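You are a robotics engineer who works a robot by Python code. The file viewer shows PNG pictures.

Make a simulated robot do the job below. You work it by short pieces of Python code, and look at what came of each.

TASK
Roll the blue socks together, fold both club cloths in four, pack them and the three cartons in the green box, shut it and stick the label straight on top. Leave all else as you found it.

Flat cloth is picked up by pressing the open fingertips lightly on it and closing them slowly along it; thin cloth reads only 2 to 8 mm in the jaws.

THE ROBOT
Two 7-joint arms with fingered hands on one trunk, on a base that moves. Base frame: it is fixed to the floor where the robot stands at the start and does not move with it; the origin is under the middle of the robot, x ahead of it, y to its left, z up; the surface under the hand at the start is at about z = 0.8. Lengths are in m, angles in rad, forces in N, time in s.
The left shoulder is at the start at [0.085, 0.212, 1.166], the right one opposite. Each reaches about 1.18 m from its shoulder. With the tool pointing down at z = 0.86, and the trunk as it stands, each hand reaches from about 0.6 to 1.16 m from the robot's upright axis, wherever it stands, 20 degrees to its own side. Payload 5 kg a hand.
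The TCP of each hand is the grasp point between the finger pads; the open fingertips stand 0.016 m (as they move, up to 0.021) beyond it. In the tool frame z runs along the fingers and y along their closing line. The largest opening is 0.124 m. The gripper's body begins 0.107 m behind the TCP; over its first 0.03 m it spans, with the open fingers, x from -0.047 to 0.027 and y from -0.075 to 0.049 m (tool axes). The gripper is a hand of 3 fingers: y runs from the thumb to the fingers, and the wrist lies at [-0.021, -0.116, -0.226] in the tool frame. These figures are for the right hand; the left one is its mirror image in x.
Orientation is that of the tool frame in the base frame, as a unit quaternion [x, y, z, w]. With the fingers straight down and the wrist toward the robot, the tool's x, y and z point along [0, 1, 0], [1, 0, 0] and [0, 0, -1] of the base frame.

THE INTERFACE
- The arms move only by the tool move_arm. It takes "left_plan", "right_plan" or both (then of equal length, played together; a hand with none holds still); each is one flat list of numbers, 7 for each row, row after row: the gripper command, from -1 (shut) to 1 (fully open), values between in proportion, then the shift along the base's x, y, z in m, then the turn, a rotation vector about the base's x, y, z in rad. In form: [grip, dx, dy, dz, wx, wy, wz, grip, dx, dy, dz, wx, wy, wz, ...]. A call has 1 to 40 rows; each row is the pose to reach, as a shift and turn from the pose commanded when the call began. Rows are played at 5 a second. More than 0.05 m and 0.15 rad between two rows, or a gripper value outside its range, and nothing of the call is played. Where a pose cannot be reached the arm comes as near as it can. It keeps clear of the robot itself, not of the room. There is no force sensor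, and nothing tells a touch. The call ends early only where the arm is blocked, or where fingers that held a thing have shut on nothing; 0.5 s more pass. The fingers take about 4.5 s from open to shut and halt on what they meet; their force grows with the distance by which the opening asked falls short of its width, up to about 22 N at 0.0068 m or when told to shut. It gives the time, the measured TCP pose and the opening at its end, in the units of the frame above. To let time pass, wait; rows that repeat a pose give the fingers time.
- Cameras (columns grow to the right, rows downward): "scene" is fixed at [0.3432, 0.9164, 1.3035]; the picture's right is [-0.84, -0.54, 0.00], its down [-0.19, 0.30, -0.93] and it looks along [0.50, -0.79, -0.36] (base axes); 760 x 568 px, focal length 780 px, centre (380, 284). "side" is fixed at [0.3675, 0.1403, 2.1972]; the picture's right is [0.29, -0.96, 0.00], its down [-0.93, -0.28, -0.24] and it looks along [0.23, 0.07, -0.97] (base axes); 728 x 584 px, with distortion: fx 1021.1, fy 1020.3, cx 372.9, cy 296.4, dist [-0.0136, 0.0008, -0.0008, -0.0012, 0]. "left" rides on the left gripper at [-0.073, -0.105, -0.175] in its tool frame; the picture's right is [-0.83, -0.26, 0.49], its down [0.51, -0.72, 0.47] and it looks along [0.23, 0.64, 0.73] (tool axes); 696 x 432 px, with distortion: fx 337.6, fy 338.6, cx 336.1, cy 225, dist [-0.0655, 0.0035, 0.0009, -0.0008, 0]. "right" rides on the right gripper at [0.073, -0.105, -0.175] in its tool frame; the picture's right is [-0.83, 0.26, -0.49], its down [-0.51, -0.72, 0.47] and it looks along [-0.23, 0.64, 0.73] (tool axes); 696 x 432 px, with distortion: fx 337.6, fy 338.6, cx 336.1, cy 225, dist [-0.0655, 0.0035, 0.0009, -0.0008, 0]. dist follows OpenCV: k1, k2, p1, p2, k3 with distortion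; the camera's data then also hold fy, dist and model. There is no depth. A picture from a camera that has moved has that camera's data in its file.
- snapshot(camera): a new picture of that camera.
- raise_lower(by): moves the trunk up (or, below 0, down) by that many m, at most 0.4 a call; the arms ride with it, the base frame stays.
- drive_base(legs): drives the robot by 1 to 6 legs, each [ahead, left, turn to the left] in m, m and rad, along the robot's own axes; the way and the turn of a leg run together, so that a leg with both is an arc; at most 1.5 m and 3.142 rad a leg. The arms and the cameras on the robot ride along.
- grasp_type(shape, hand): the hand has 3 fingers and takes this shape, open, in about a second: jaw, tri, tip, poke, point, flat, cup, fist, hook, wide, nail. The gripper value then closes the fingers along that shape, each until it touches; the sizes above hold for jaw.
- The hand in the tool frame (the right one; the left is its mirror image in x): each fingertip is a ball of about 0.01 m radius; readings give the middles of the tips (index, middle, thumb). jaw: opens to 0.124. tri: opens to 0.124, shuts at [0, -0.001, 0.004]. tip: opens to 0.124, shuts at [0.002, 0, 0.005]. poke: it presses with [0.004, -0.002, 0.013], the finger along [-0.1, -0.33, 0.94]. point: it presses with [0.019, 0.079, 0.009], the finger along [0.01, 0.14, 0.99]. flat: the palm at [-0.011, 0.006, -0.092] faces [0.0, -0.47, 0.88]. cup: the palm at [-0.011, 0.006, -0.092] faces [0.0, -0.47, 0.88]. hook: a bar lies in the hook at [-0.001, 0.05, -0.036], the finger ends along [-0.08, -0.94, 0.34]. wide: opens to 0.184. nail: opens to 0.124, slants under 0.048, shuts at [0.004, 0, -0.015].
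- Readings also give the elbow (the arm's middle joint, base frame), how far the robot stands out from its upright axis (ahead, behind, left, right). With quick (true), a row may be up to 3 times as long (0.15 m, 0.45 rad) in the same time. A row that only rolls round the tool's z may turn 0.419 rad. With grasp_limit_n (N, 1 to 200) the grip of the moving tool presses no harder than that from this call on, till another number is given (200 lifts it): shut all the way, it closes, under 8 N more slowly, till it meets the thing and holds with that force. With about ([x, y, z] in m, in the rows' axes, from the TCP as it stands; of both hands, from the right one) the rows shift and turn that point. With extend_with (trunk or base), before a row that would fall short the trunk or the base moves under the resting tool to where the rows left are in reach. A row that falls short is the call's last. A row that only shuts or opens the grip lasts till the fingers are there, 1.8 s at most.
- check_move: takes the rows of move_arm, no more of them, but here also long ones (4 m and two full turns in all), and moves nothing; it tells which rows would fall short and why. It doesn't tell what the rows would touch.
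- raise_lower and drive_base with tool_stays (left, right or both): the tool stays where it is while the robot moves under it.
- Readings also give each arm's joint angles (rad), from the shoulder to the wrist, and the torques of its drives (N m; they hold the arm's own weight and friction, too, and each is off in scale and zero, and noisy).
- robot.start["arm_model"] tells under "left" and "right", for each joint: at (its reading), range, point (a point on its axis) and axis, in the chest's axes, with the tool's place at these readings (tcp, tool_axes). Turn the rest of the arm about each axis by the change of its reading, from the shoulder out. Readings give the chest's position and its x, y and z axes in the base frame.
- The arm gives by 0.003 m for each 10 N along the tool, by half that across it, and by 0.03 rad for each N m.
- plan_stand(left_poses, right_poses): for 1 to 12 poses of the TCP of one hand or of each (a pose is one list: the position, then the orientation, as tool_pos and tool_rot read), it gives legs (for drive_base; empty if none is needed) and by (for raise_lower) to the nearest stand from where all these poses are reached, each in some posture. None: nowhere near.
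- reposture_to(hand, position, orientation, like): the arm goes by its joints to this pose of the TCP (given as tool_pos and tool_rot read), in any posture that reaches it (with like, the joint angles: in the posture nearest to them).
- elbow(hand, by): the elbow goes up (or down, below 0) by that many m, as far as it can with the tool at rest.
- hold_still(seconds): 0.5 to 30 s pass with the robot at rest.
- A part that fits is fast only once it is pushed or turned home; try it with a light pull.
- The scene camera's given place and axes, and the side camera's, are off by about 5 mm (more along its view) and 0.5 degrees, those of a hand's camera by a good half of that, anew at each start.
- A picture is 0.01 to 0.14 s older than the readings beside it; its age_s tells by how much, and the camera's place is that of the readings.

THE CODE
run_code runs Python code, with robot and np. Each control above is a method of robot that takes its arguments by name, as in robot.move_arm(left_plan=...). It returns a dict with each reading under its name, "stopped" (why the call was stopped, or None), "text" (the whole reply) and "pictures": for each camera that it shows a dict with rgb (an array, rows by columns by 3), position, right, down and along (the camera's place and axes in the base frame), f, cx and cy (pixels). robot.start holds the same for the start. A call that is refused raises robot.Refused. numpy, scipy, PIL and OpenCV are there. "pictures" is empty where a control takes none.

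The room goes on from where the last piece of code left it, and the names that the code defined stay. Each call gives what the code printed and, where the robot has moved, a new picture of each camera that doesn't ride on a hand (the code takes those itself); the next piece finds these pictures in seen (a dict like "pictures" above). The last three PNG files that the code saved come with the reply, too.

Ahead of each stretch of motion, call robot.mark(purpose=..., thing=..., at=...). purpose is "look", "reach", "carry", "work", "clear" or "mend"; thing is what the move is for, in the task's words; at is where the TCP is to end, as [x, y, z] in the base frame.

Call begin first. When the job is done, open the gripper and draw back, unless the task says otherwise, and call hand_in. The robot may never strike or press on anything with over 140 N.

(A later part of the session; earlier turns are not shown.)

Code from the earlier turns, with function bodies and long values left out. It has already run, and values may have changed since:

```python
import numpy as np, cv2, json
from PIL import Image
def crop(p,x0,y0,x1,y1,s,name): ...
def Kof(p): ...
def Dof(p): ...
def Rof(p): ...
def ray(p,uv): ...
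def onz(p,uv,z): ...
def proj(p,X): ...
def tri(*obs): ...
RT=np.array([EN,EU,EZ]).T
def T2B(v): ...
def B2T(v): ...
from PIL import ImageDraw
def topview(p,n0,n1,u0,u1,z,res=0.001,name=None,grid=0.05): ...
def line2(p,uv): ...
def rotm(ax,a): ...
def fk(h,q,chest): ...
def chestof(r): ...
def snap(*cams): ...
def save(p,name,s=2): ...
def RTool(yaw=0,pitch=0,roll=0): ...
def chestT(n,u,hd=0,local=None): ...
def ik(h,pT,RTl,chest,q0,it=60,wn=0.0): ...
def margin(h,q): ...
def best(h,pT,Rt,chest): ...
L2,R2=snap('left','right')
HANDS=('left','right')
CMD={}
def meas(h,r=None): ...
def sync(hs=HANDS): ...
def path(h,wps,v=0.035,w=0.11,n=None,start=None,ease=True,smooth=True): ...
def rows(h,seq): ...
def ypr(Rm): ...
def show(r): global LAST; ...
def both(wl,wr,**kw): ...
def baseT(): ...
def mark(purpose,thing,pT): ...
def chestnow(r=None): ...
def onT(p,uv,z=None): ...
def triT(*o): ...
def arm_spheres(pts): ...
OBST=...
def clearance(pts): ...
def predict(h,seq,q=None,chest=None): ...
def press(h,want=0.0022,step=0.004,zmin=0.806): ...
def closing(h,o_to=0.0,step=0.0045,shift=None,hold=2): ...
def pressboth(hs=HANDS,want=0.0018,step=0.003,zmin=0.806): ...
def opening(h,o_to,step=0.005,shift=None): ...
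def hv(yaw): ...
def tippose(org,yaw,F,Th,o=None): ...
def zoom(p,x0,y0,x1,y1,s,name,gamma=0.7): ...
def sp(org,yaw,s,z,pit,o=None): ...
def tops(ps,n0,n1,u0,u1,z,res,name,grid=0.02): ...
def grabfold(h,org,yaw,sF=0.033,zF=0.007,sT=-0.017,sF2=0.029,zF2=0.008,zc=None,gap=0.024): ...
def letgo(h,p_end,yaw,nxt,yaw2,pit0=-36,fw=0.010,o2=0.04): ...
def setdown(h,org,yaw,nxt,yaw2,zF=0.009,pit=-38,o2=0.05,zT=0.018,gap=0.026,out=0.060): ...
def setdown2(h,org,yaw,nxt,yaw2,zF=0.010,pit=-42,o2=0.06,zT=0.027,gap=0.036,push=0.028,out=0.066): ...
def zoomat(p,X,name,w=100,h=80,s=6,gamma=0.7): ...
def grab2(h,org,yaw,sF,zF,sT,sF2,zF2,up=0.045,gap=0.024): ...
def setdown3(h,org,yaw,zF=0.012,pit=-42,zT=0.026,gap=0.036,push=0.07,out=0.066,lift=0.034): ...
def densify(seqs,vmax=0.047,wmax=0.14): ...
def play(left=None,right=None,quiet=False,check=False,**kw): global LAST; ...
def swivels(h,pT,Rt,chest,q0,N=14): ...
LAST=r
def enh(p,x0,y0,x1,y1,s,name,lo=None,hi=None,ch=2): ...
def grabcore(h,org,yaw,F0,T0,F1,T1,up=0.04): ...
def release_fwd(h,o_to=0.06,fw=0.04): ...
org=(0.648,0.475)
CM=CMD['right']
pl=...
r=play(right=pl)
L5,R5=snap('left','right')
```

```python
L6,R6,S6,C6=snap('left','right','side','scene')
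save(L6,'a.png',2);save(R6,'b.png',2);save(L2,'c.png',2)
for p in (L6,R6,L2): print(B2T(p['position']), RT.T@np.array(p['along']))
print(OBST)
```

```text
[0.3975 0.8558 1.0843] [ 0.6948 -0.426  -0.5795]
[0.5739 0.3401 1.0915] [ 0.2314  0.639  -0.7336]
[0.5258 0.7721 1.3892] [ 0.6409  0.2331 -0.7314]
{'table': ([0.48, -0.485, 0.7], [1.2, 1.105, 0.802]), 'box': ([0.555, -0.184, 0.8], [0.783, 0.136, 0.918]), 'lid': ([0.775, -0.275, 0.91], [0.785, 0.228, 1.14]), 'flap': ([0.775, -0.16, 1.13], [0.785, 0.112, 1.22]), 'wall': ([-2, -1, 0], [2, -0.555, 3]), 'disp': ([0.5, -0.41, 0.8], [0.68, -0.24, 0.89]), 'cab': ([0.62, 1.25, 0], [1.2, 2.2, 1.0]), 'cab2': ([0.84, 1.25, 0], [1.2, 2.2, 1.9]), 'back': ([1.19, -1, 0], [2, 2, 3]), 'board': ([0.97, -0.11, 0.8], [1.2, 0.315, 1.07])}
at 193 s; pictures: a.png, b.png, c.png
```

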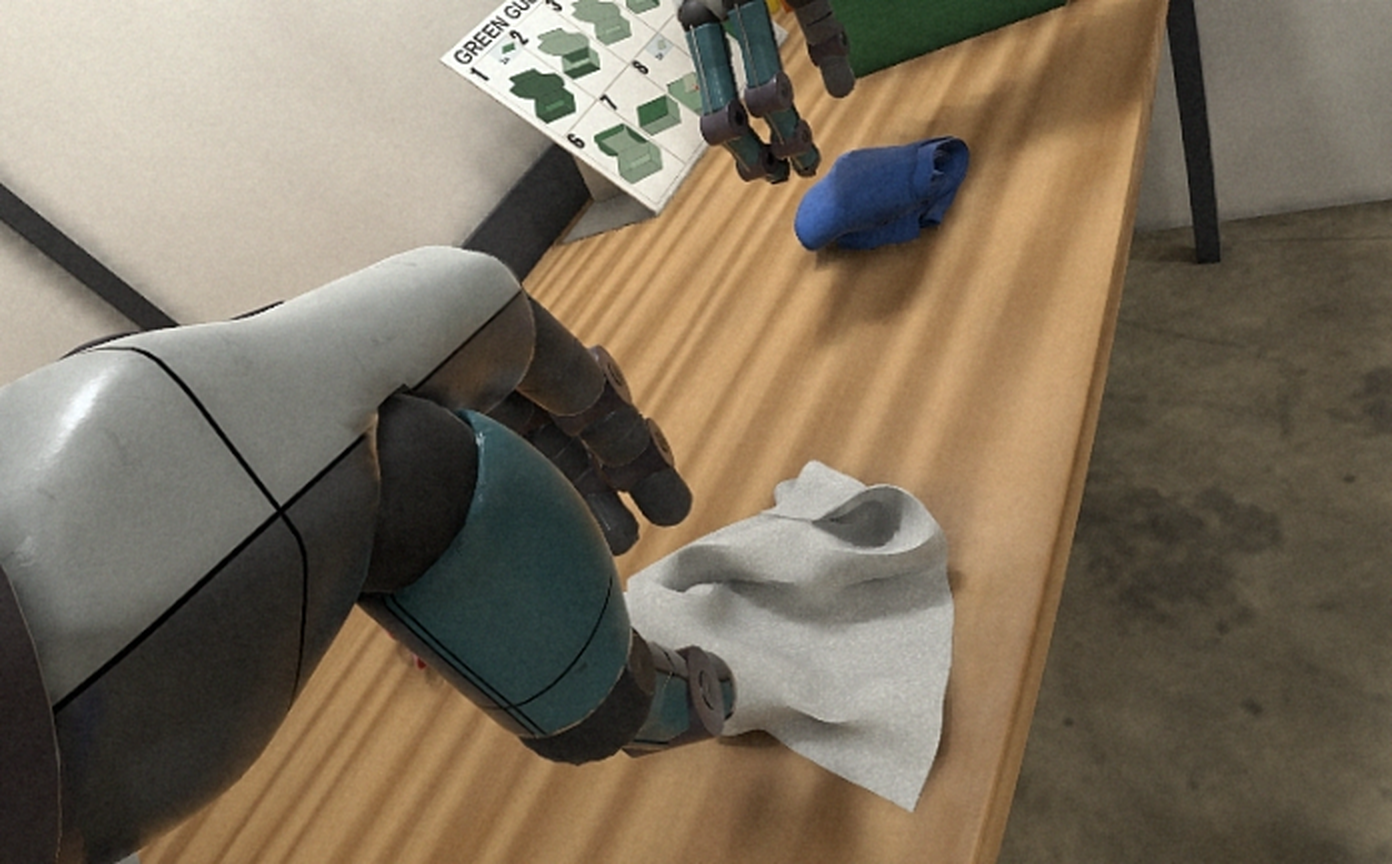

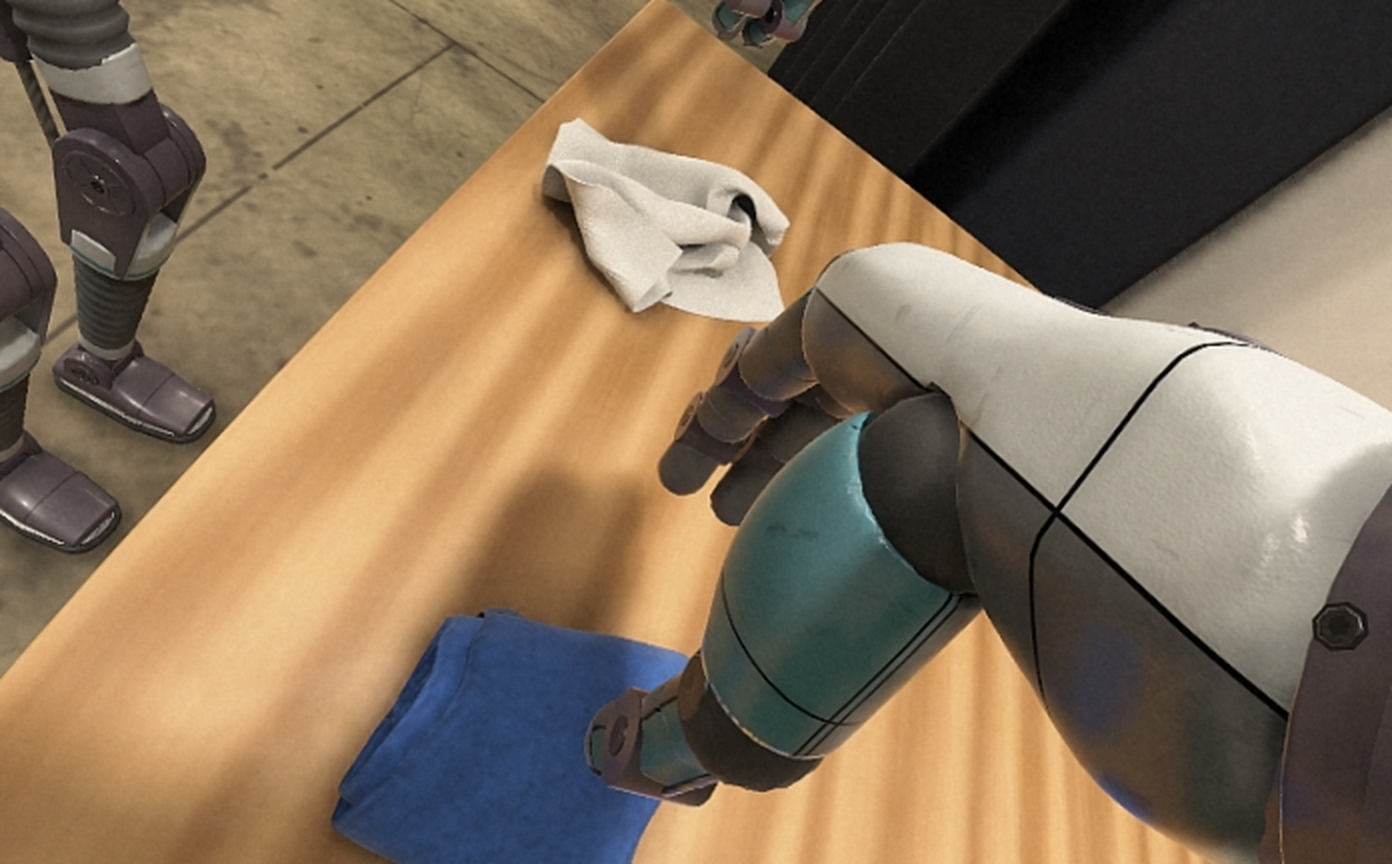

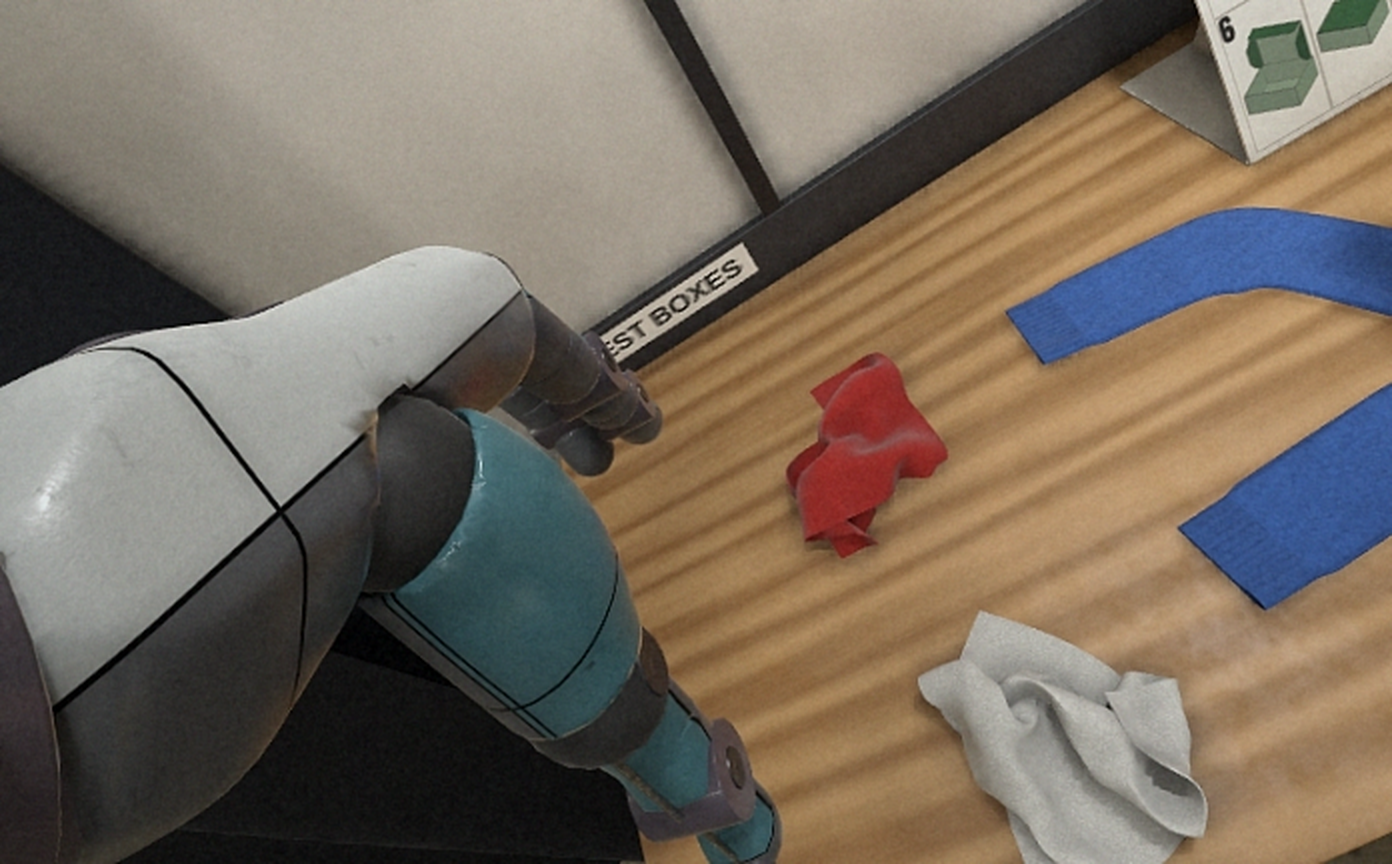

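```python
zoom(L6,290,215,500,420,5,'a.png',1.3);zoom(R6,255,45,410,175,7,'b.png',1.5);zoom(L2,445,295,620,432,6,'c.png',1.3)
```

```text
at 193 s; pictures: a.png, b.png, c.png
```

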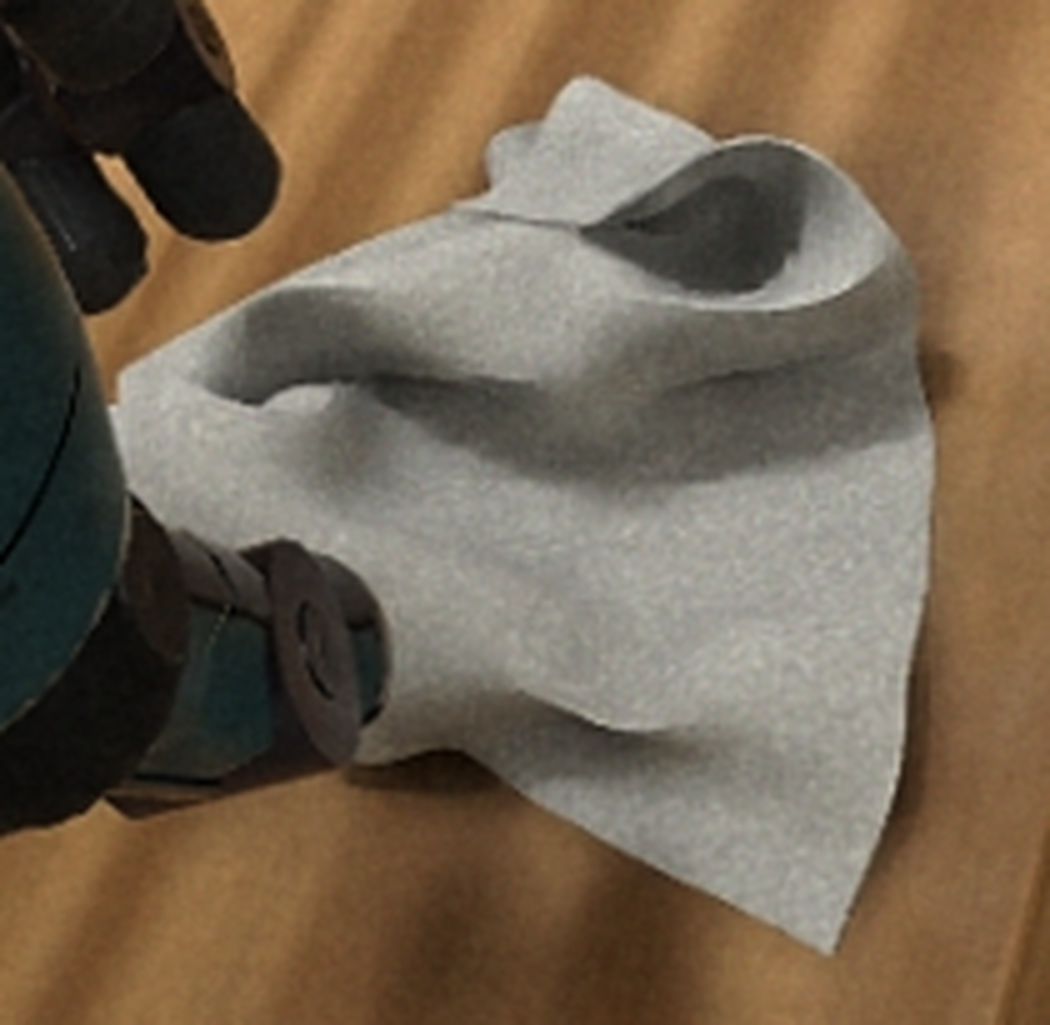

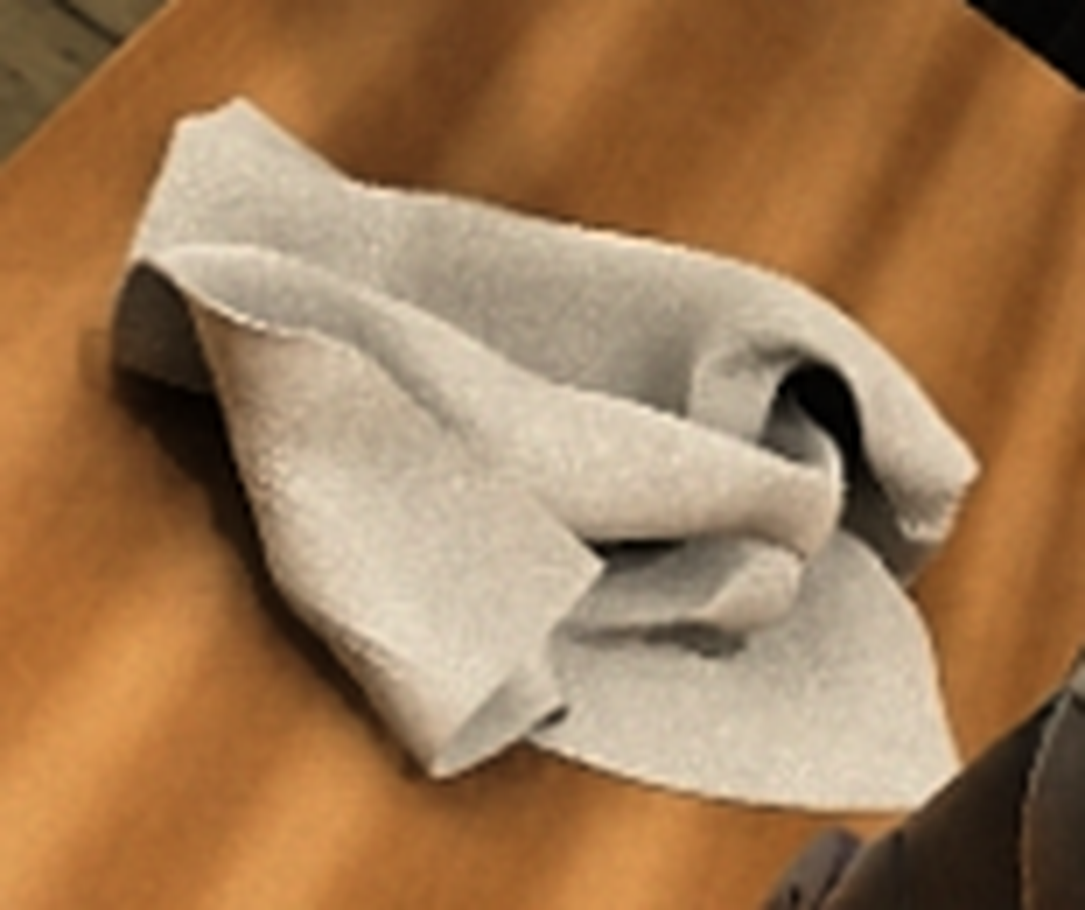

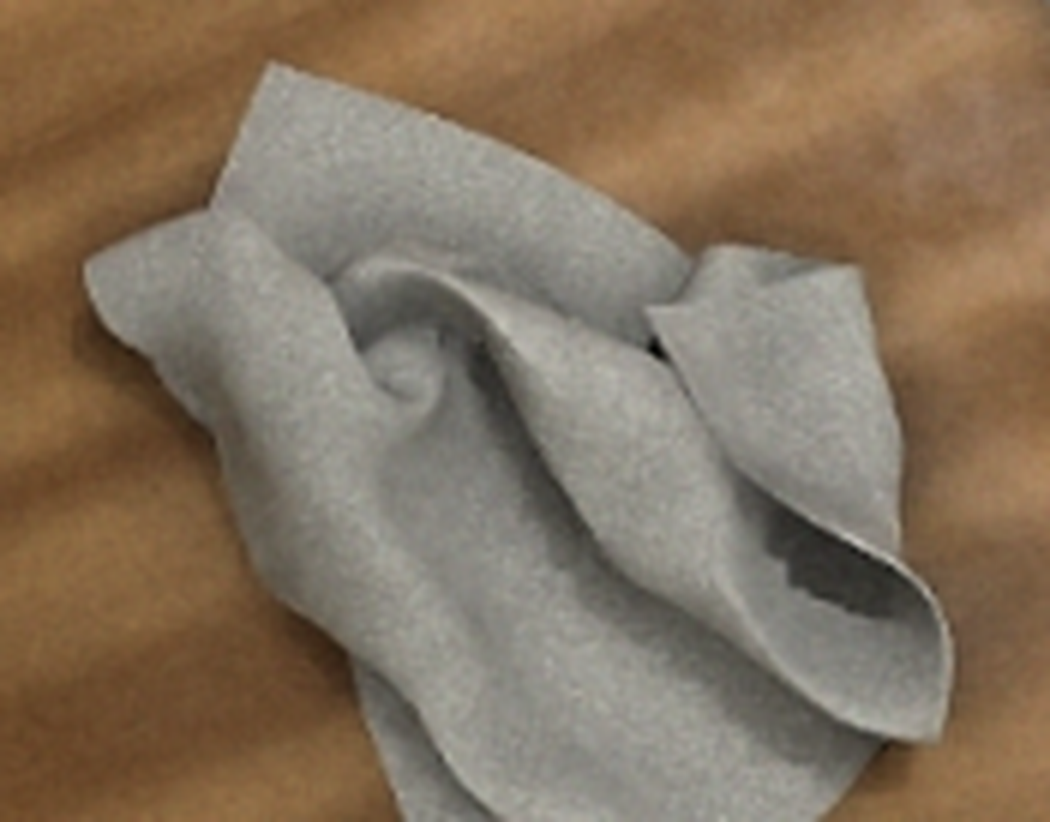

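```python
def Z(p,x0,y0,s): return lambda x,y:(p,(x0+(x+0.5)/s-0.5,y0+(y+0.5)/s-0.5))
a=Z(L6,290,215,5);b=Z(R6,255,45,7);c=Z(L2,445,295,6)
pts={'C':[a(450,210),b(603,565),c(648,308)],'C2':[b(603,565),c(648,308)],'fold':[a(585,78),b(440,775),c(860,268)],'A':[a(833,952),b(240,98)],
'loopnear':[a(890,265),b(150,262),c(940,740)],'bump':[a(495,140),b(565,710),c(715,248)],'Dq':[b(978,468),c(85,268)],'edge1':[a(585,230),b(490,460),c(715,450)],'edge2':[a(760,138),b(255,320),c(915,575)]}
for k,v in pts.items():
    X,e=triT(*v);print(k,np.round(X,3),np.round(e,4))
print('B',onT(*c(272,63),0.804))
tops([L6,R6,L2],0.47,0.78,0.60,0.90,0.815,0.0006,'a.png')
```

```text
C [0.614 0.711 0.835] [0.0035 0.0017 0.0024]
C2 [0.615 0.712 0.837] [0.0009 0.0009]
fold [0.607 0.663 0.815] [0.0017 0.0003 0.0016]
A [0.503 0.818 0.809] [0.0016 0.0016]
loopnear [0.517 0.711 0.834] [0.0024 0.0014 0.0021]
bump [0.621 0.687 0.822] [0.0045 0.001  0.0038]
Dq [0.679 0.822 0.838] [0.0007 0.0007]
edge1 [0.583 0.715 0.836] [0.0069 0.0049 0.0023]
edge2 [0.542 0.697 0.847] [0.0026 0.0025 0.0047]
B [0.7151 0.7547 0.804 ]
at 193 s; pictures: _t.png, a.png
```

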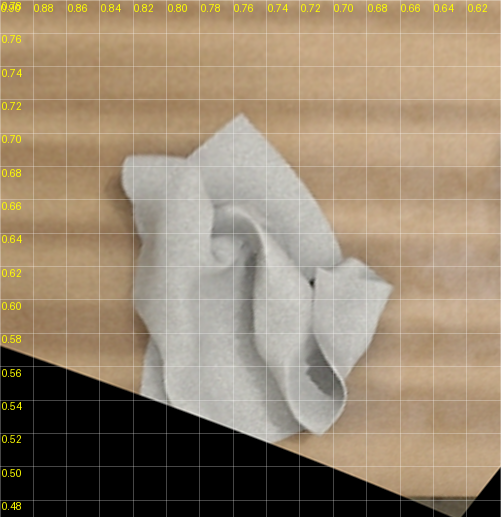

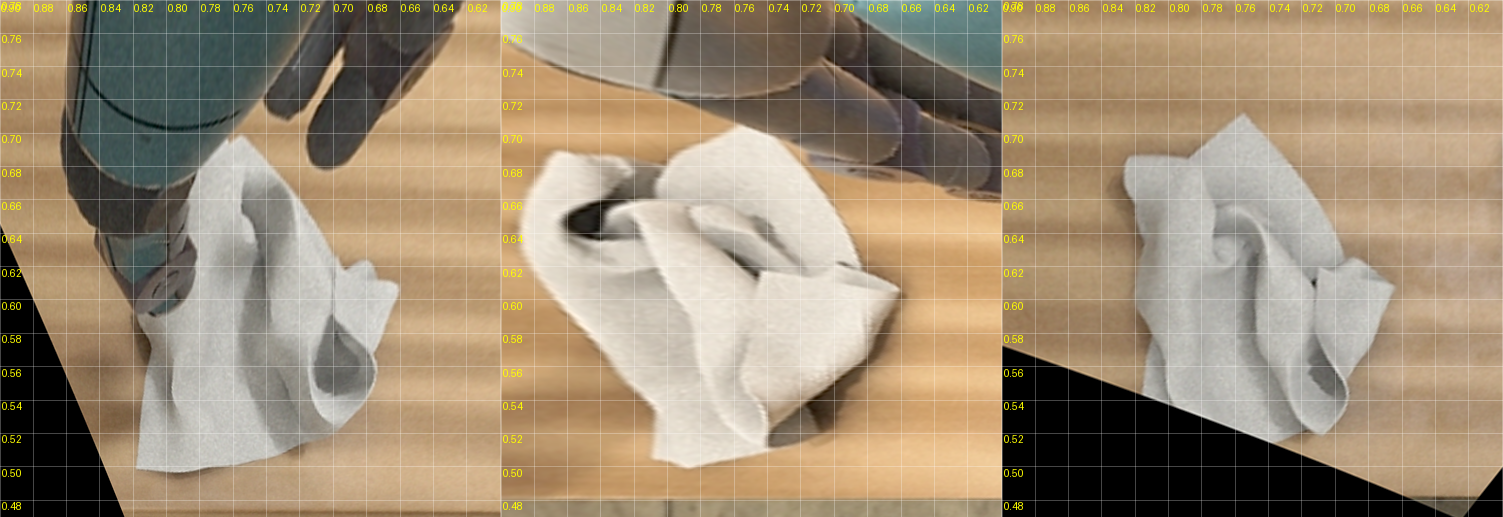

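```python
def camat(h,p,Rm):
    ref=L6 if h=='left' else R6
    s=-1 if h=='left' else 1
    q={k:v for k,v in ref.items() if k!='rgb'}
    p0,R0=CAMREF[h]
    Rb=RT@Rm@R0.T@RT.T
    q['position']=T2B(p)+Rb@(np.array(ref['position'])-T2B(p0))
    for k in('right','down','along'): q[k]=Rb@np.array(ref[k])
    return q
CAMREF={h:meas(h) for h in HANDS}
print(chestnow()[0] if isinstance(chestnow(),tuple) else chestnow())
show(LAST)
sl=path('left',[((0.531,0.797,0.86),RTool(0,0,0),0.032),((0.531,0.797,0.815),None,None)])
q=predict('left',sl)
for pit in (0,20,35):
    predict('left',path('left',[((0.60,0.86,1.18),RTool(0,pit,0),0)],start=sl[-1]),q)
for P,Rm in [((0.58,0.58,0.93),RTool(20,0,45)),((0.58,0.60,0.93),RTool(0,0,60)),((0.58,0.60,0.93),RTool(30,20,50))]:
    qr=predict('right',path('right',[(P,Rm,0.05)]))
    cm=camat('right',np.array(P),Rm)
    print([np.round(proj(cm,T2B(X))) for X in [(0.53,0.8,0.81),(0.6,0.8,0.92),(0.6,0.86,1.1),(0.72,0.75,0.8),P]])
```

```text
[0.0582 0.7166 1.3779]
stopped: None clock 193.1
left [0.5451 0.7996 0.9351] ypr [-48.2  12.1   0.1] err mm [ 0.1 -0.4  0.1] open 0.0453 elbow [0.204 1.298 1.096] 
   q [0.487, 0.934, -0.812, 2.286, 0.693, -0.862, 0.251] tq [20.03, 13.24, 6.33, 9.19, -0.23, 2.23, 0.02]
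right [0.6483 0.4451 0.9149] ypr [90.  -0.1  0. ] err mm [ 0.3  0.1 -0.1] open 0.0744 elbow [0.266 0.148 1.116] 
   q [0.67, 0.887, -0.618, 1.707, 1.573, -1.367, -1.108] tq [28.71, 19.51, 12.13, 12.03, 0.98, -0.13, -0.6]
left q [ 0.26  0.58 -0.79  2.19 -0.02 -1.43  0.94] elbow [0.154 1.169 0.967] err 0.0 margin 0.17 {}
left q [ 0.95  0.68 -0.61  2.38  0.72 -1.99  0.98] elbow [0.377 1.214 1.133] err 0.0 margin 0.02 {}
left q [ 0.83  0.72 -0.65  2.49  0.37 -1.79  0.96] elbow [0.337 1.23  1.107] err 0.0194 margin 0.02 {}
left q [ 0.94  0.88 -0.97  2.49  0.06 -1.55  1.19] elbow [0.324 1.28  1.161] err 0.0498 margin 0.02 {}
right q [ 0.29  0.91 -0.47  2.    1.43 -0.79  0.33] elbow [0.157 0.139 1.075] err 0.0003 margin 0.51 {'lid': 0.08}
[array([192., 311.]), array([187., 205.]), array([42., 32.]), array([321., 221.]), array([340., 296.])]
right q [ 0.07  0.84 -0.38  2.07  1.21 -0.49  0.71] elbow [0.09  0.158 1.044] err 0.0003 margin 0.44 {'lid': 0.078}
[array([222., 405.]), array([182., 292.]), array([ -8., 173.]), array([317., 266.]), array([340., 296.])]
right q [ 0.14  0.85 -0.41  2.01  1.55 -0.53  0.09] elbow [0.112 0.154 1.049] err 0.0002 margin 0.51 {'lid': 0.079}
[array([200., 368.]), array([202., 249.]), array([83., 88.]), array([334., 272.]), array([340., 296.])]
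at 193 s; pictures: none, as the robot has not moved
```

```python
for bn in (0.0,-0.06,-0.12):
    ch=chestT(bn,0.715,0.45)
    print('base',bn)
    q=predict('left',path('left',[((0.531,0.797,0.815),RTool(0,0,0),0.032)]),chest=ch)
    st=[np.array((0.531,0.797,0.815)),RTool(0,0,0),0]
    for pit in (0,25):
        q2=predict('left',path('left',[((0.60,0.86,1.18),RTool(0,pit,0),0)],start=st),q,ch)
    predict('left',path('left',[((0.60,0.86,1.0),RTool(0,0,0),0),((1.0,0.8,0.815),None,None)],start=st),q,ch)
    qr=predict('right',path('right',[((0.58,0.60,0.93),RTool(0,0,60),0.05),((0.6,0.8,0.93),None,None)]),chest=ch)
    qr=predict('right',path('right',[((0.58,0.60,0.93),RTool(0,0,60),0.05),((0.6,0.8,0.93),None,None),((0.6,0.6,1.13),RTool(0,0,0),None)]),chest=ch)
```

```text
base 0.0
left q [ 0.37  0.53 -0.76  2.05  0.06 -1.39  0.88] elbow [0.128 1.147 0.966] err 0.0 margin 0.37 {}
left q [ 0.91  0.52 -0.5   2.21  0.58 -1.99  0.76] elbow [0.324 1.154 1.095] err 0.0 margin 0.02 {}
left q [ 0.71  0.61 -0.53  2.41  0.19 -1.65  0.78] elbow [0.249 1.188 1.053] err 0.0 margin 0.1 {}
left q [ 1.35  0.1  -1.76  0.45  1.21 -0.6   0.65] elbow [0.445 0.852 1.195] err 0.0349 margin 0.32 {}
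right q [ 0.34  0.4  -0.57  1.89  0.73 -0.69  0.95] elbow [0.133 0.337 0.942] err 0.0003 margin 0.57 {'lid': 0.077}
right q [ 0.89  0.58 -0.64  2.21  0.55 -1.88  0.87] elbow [0.316 0.262 1.095] err 0.0003 margin 0.12 {'lid': 0.077}
base -0.06
left q [ 0.48  0.5  -0.78  1.92  0.12 -1.35  0.86] elbow [0.113 1.136 0.977] err 0.0 margin 0.51 {}
left q [ 0.97  0.5  -0.53  2.05  0.56 -1.9   0.7 ] elbow [0.283 1.143 1.11 ] err 0.0 margin 0.1 {}
left q [ 0.79  0.6  -0.57  2.26  0.22 -1.56  0.78] elbow [0.214 1.185 1.071] err 0.0 margin 0.25 {}
left q [ 1.3  -0.03 -1.95  0.09  1.84 -0.58  0.21] elbow [0.396 0.965 1.21 ] err 0.1564 margin 0.06 {}
right q [ 0.46  0.37 -0.59  1.75  0.82 -0.67  0.89] elbow [0.122 0.349 0.955] err 0.0003 margin 0.55 {'lid': 0.077}
right q [ 0.98  0.58 -0.69  2.05  0.57 -1.79  0.84] elbow [0.279 0.265 1.119] err 0.0003 margin 0.22 {'lid': 0.077}
base -0.12
left q [ 0.59  0.47 -0.8   1.78  0.18 -1.3   0.84] elbow [0.098 1.124 0.992] err 0.0 margin 0.65 {}
left q [ 1.05  0.49 -0.59  1.88  0.57 -1.8   0.67] elbow [0.245 1.138 1.135] err 0.0 margin 0.21 {}
left q [ 0.87  0.59 -0.61  2.11  0.24 -1.47  0.77] elbow [0.18  1.179 1.091] err 0.0003 margin 0.4 {}
left q [ 1.34  0.15 -2.01  0.45  1.67 -0.54  0.52] elbow [0.313 0.881 1.16 ] err 0.2295 margin 0.15 {'table': 0.102}
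right q [ 0.57  0.34 -0.6   1.59  0.92 -0.65  0.8 ] elbow [0.11  0.364 0.972] err 0.0001 margin 0.52 {'lid': 0.077}
right q [ 1.06  0.56 -0.74  1.89  0.59 -1.69  0.8 ] elbow [0.242 0.274 1.143] err 0.0003 margin 0.32 {'lid': 0.077}
at 193 s; pictures: none, as the robot has not moved
```

```python
mark('reach','white club cloth',(0.531,0.797,0.815))
r=robot.drive_base(legs=[[-0.09,0,0]]);LAST=r;sync();print(baseT())
play(**both([((0.531,0.797,0.85),RTool(0,0,0),0.032)],[((0.57,0.56,0.93),RTool(25,5,48),0.045)]))
L7,R7=snap('left','right');save(L7,'a.png',2);save(R7,'b.png',2)
```

```text
[-0.0226  0.7129  0.1047]
stopped: None clock 198.5
left [0.5298 0.7968 0.8506] ypr [ 0.   0.2 -0. ] err mm [-1.2 -0.2  0.6] open 0.0309 elbow [0.132 1.144 0.971] 
   q [0.421, 0.517, -0.742, 2.072, 0.099, -1.456, 0.857] tq [22.71, 6.02, 5.0, 11.17, -1.03, 1.46, -0.28]
right [0.5695 0.5597 0.9312] ypr [24.8  4.8 47.9] err mm [-0.5 -0.3  1.2] open 0.0453 elbow [0.114 0.168 1.057] 
   q [0.417, 0.817, -0.475, 1.773, 1.62, -0.852, 0.096] tq [24.11, 20.35, 11.42, 14.2, 1.03, 0.57, -0.83]
at 199 s; pictures: scene, side, a.png, b.png
```

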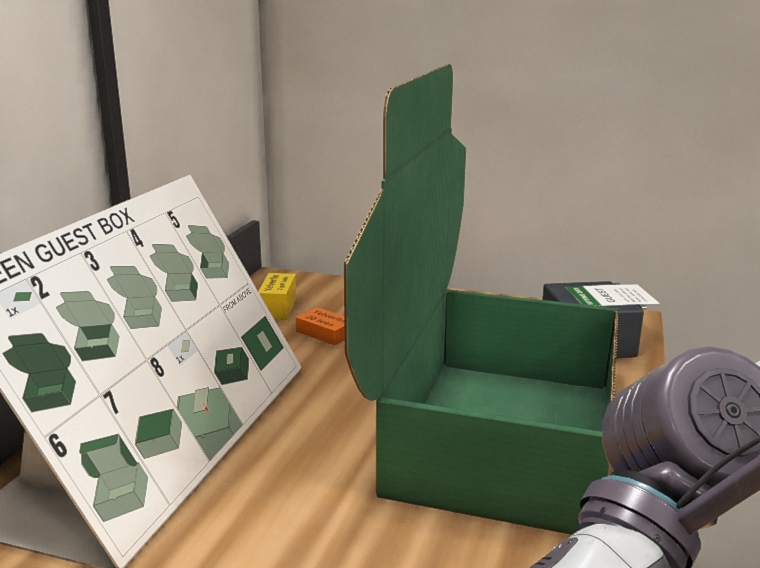

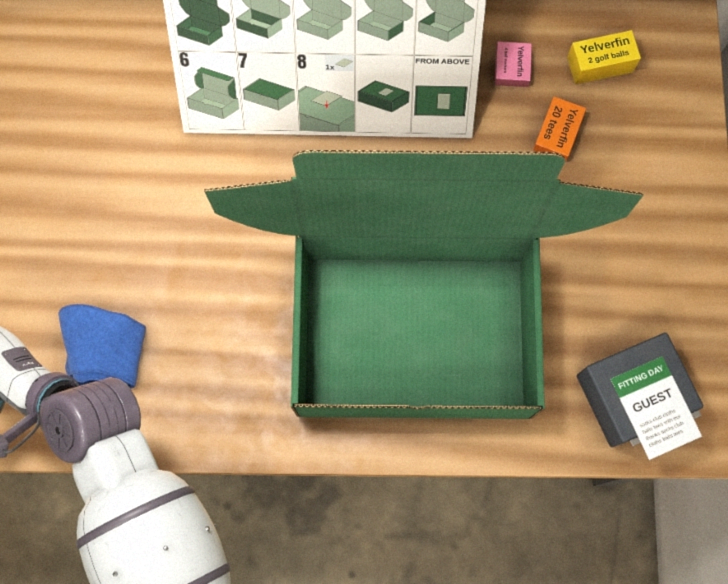

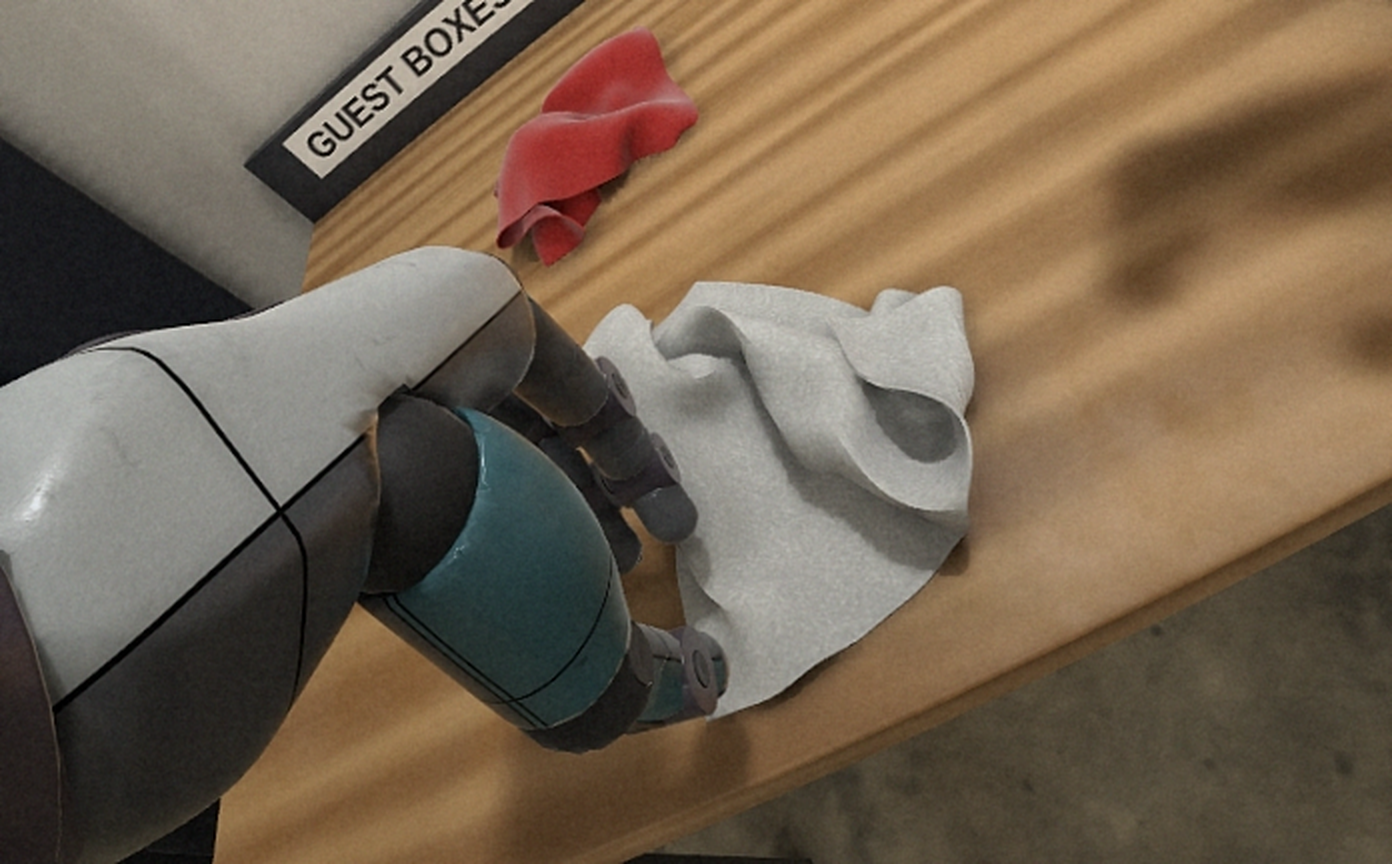

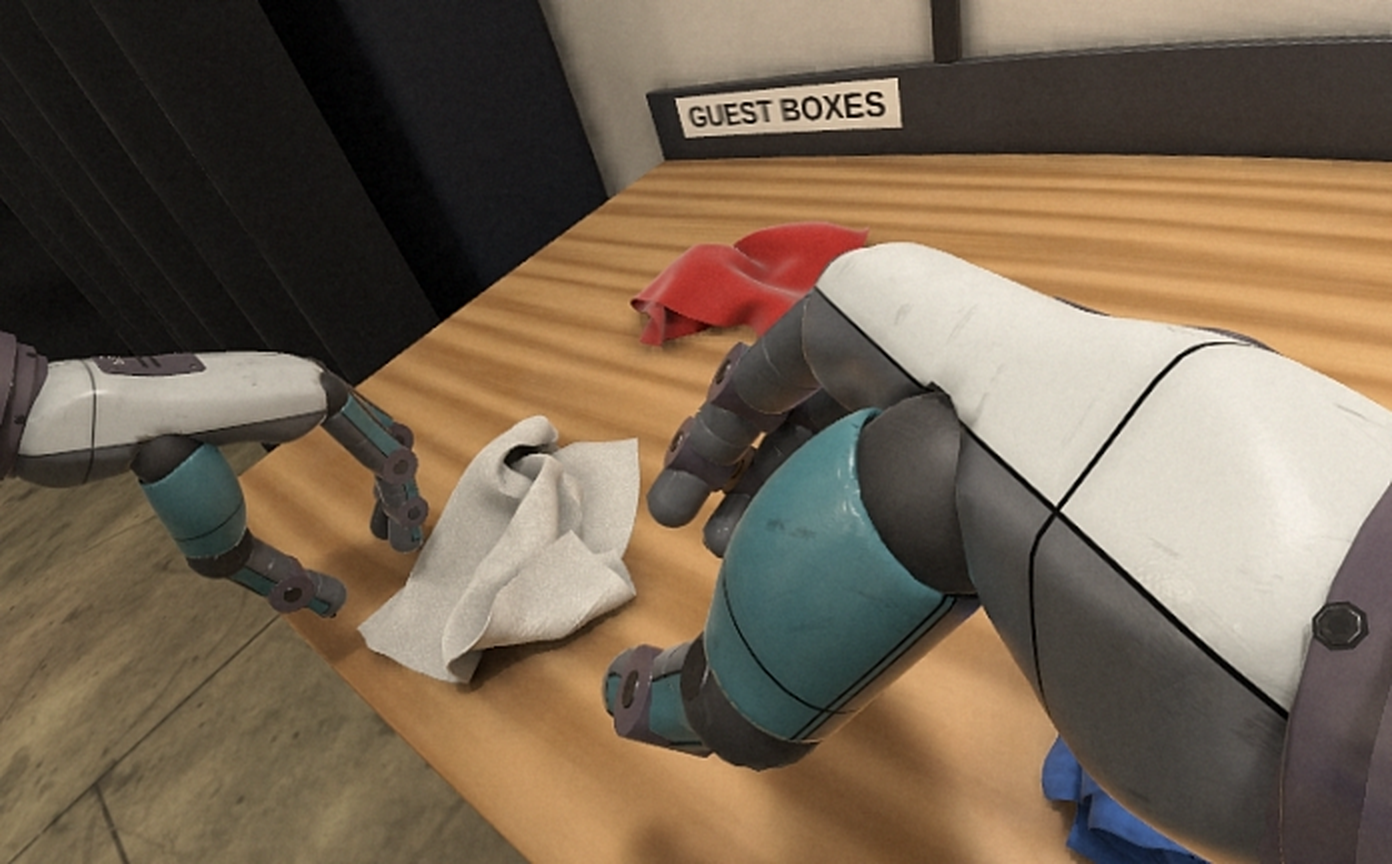

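```python
def tipsT(h): return [B2T(x) for x in LAST[h+'_fingertips']]
print(LAST['left_fingertips'])
def overlay(p,pts,name,box=None,s=3,gamma=0.9):
    g=(255*(p['rgb']/255.)**gamma).astype('u1')
    x0,y0,x1,y1=box or (0,0,g.shape[1],g.shape[0])
    I=Image.fromarray(g).crop((x0,y0,x1,y1)).resize((int((x1-x0)*s),int((y1-y0)*s)),Image.LANCZOS);d=ImageDraw.Draw(I)
    for i,X in enumerate(pts):
        uv=proj(p,T2B(X));x,y=(uv[0]+0.5-x0)*s,(uv[1]+0.5-y0)*s
        d.ellipse([x-4,y-4,x+4,y+4],outline=(255,0,255),width=2);d.text((x+5,y-5),str(i),fill=(255,255,0))
    I.save(name)
def tipsW(h):
    p,Rm=meas(h);return [p+Rm@np.array(t) for t in LAST[h+'_fingertips']]
tp=tipsW('left');print(np.round(tp,4))
land=[np.r_[t[:2],0.804] for t in tp]
overlay(L7,tp+land,'a.png',(280,200,460,400),5);overlay(R7,tp+land,'b.png',(130,220,280,360),6)
print(triT((L7,(353.5,359.5)),(R7,(179,315))), onT(L7,(353.5,359.5),0.805))
```

```text
[[-0.0081, 0.0254, 0.0044], [0.016, 0.0244, 0.0054], [-0.0002, -0.0272, 0.0028]]
[[0.5552 0.7887 0.8463]
 [0.5542 0.8128 0.8453]
 [0.5026 0.7966 0.8477]]
(array([0.5046, 0.8154, 0.809 ]), [0.0022, 0.0022]) [0.5038 0.816  0.805 ]
at 199 s; pictures: a.png, b.png
```

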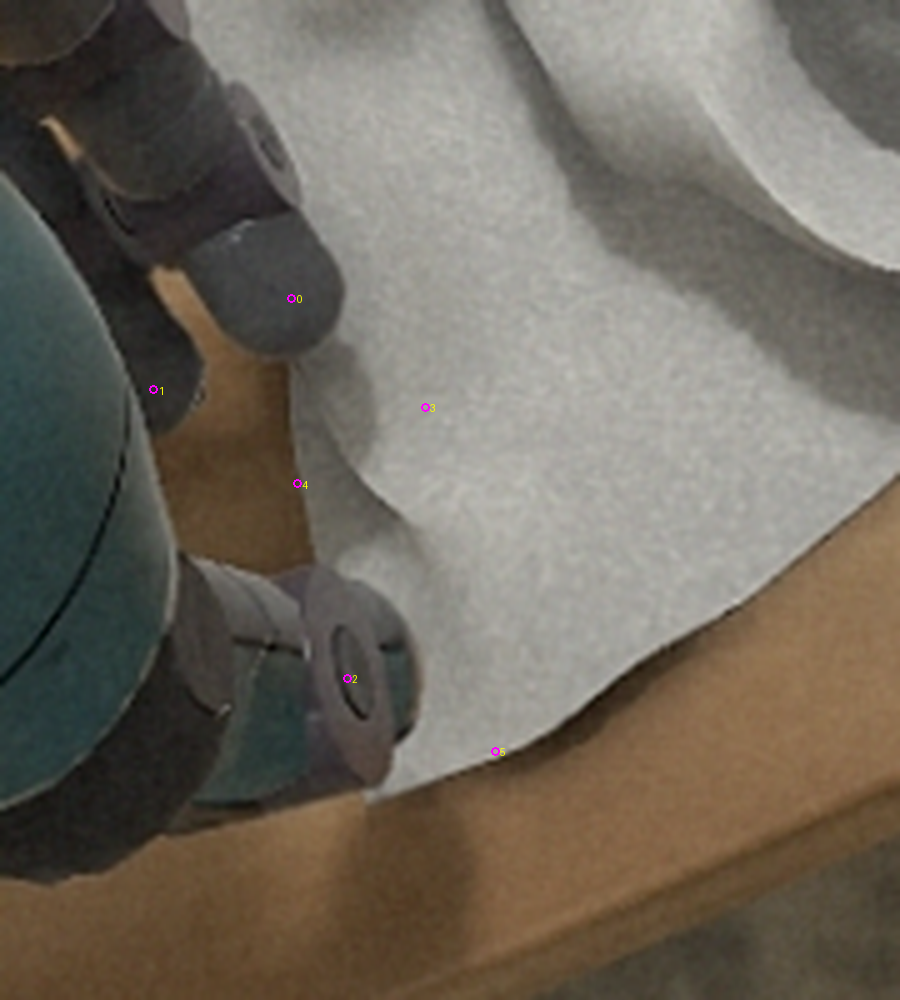

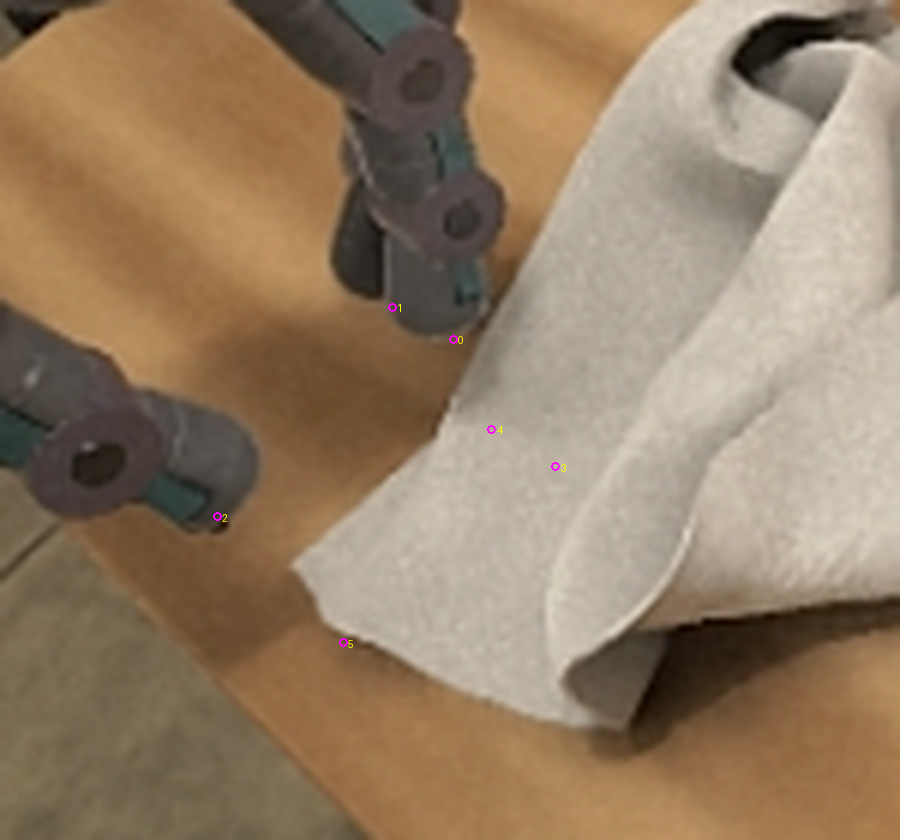

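```python
mark('reach','white club cloth',(0.536,0.792,0.815))
play(left=path('left',[((0.536,0.792,0.826),None,None),((0.536,0.792,0.815),None,None)],v=0.015),quiet=True)
print(meas('left')[0]-CMD['left'][0])
press('left',want=0.002,step=0.003)
R8=snap('right')
play(left=closing('left'))
L8,R9=snap('left','right');zoom(L8,280,200,460,400,5,'a.png',0.9);zoom(R8,130,220,280,360,6,'b.png',0.9);zoom(R9,130,220,280,360,6,'c.png',0.9)
```

```text
[-0.0009  0.0003  0.0012]
left z cmd 0.8135 meas 0.816 tq 20.04
stopped: None clock 202.5
left [0.5348 0.7922 0.8145] ypr [0.  0.1 0.1] err mm [-1.2  0.2  1. ] open 0.0066 elbow [0.126 1.138 0.967] 
   q [0.405, 0.504, -0.766, 2.0, 0.068, -1.382, 0.871] tq [21.04, 6.55, 4.71, 11.55, -0.77, 1.45, -0.1]
right [0.5694 0.5598 0.931 ] ypr [24.8  4.9 47.8] err mm [-0.6 -0.2  1. ] open 0.0453 elbow [0.114 0.168 1.058] 
   q [0.415, 0.815, -0.475, 1.772, 1.62, -0.852, 0.093] tq [24.1, 19.97, 11.13, 14.44, 1.0, 0.6, -0.82]
at 203 s; pictures: scene, side, a.png, b.png, c.png
```

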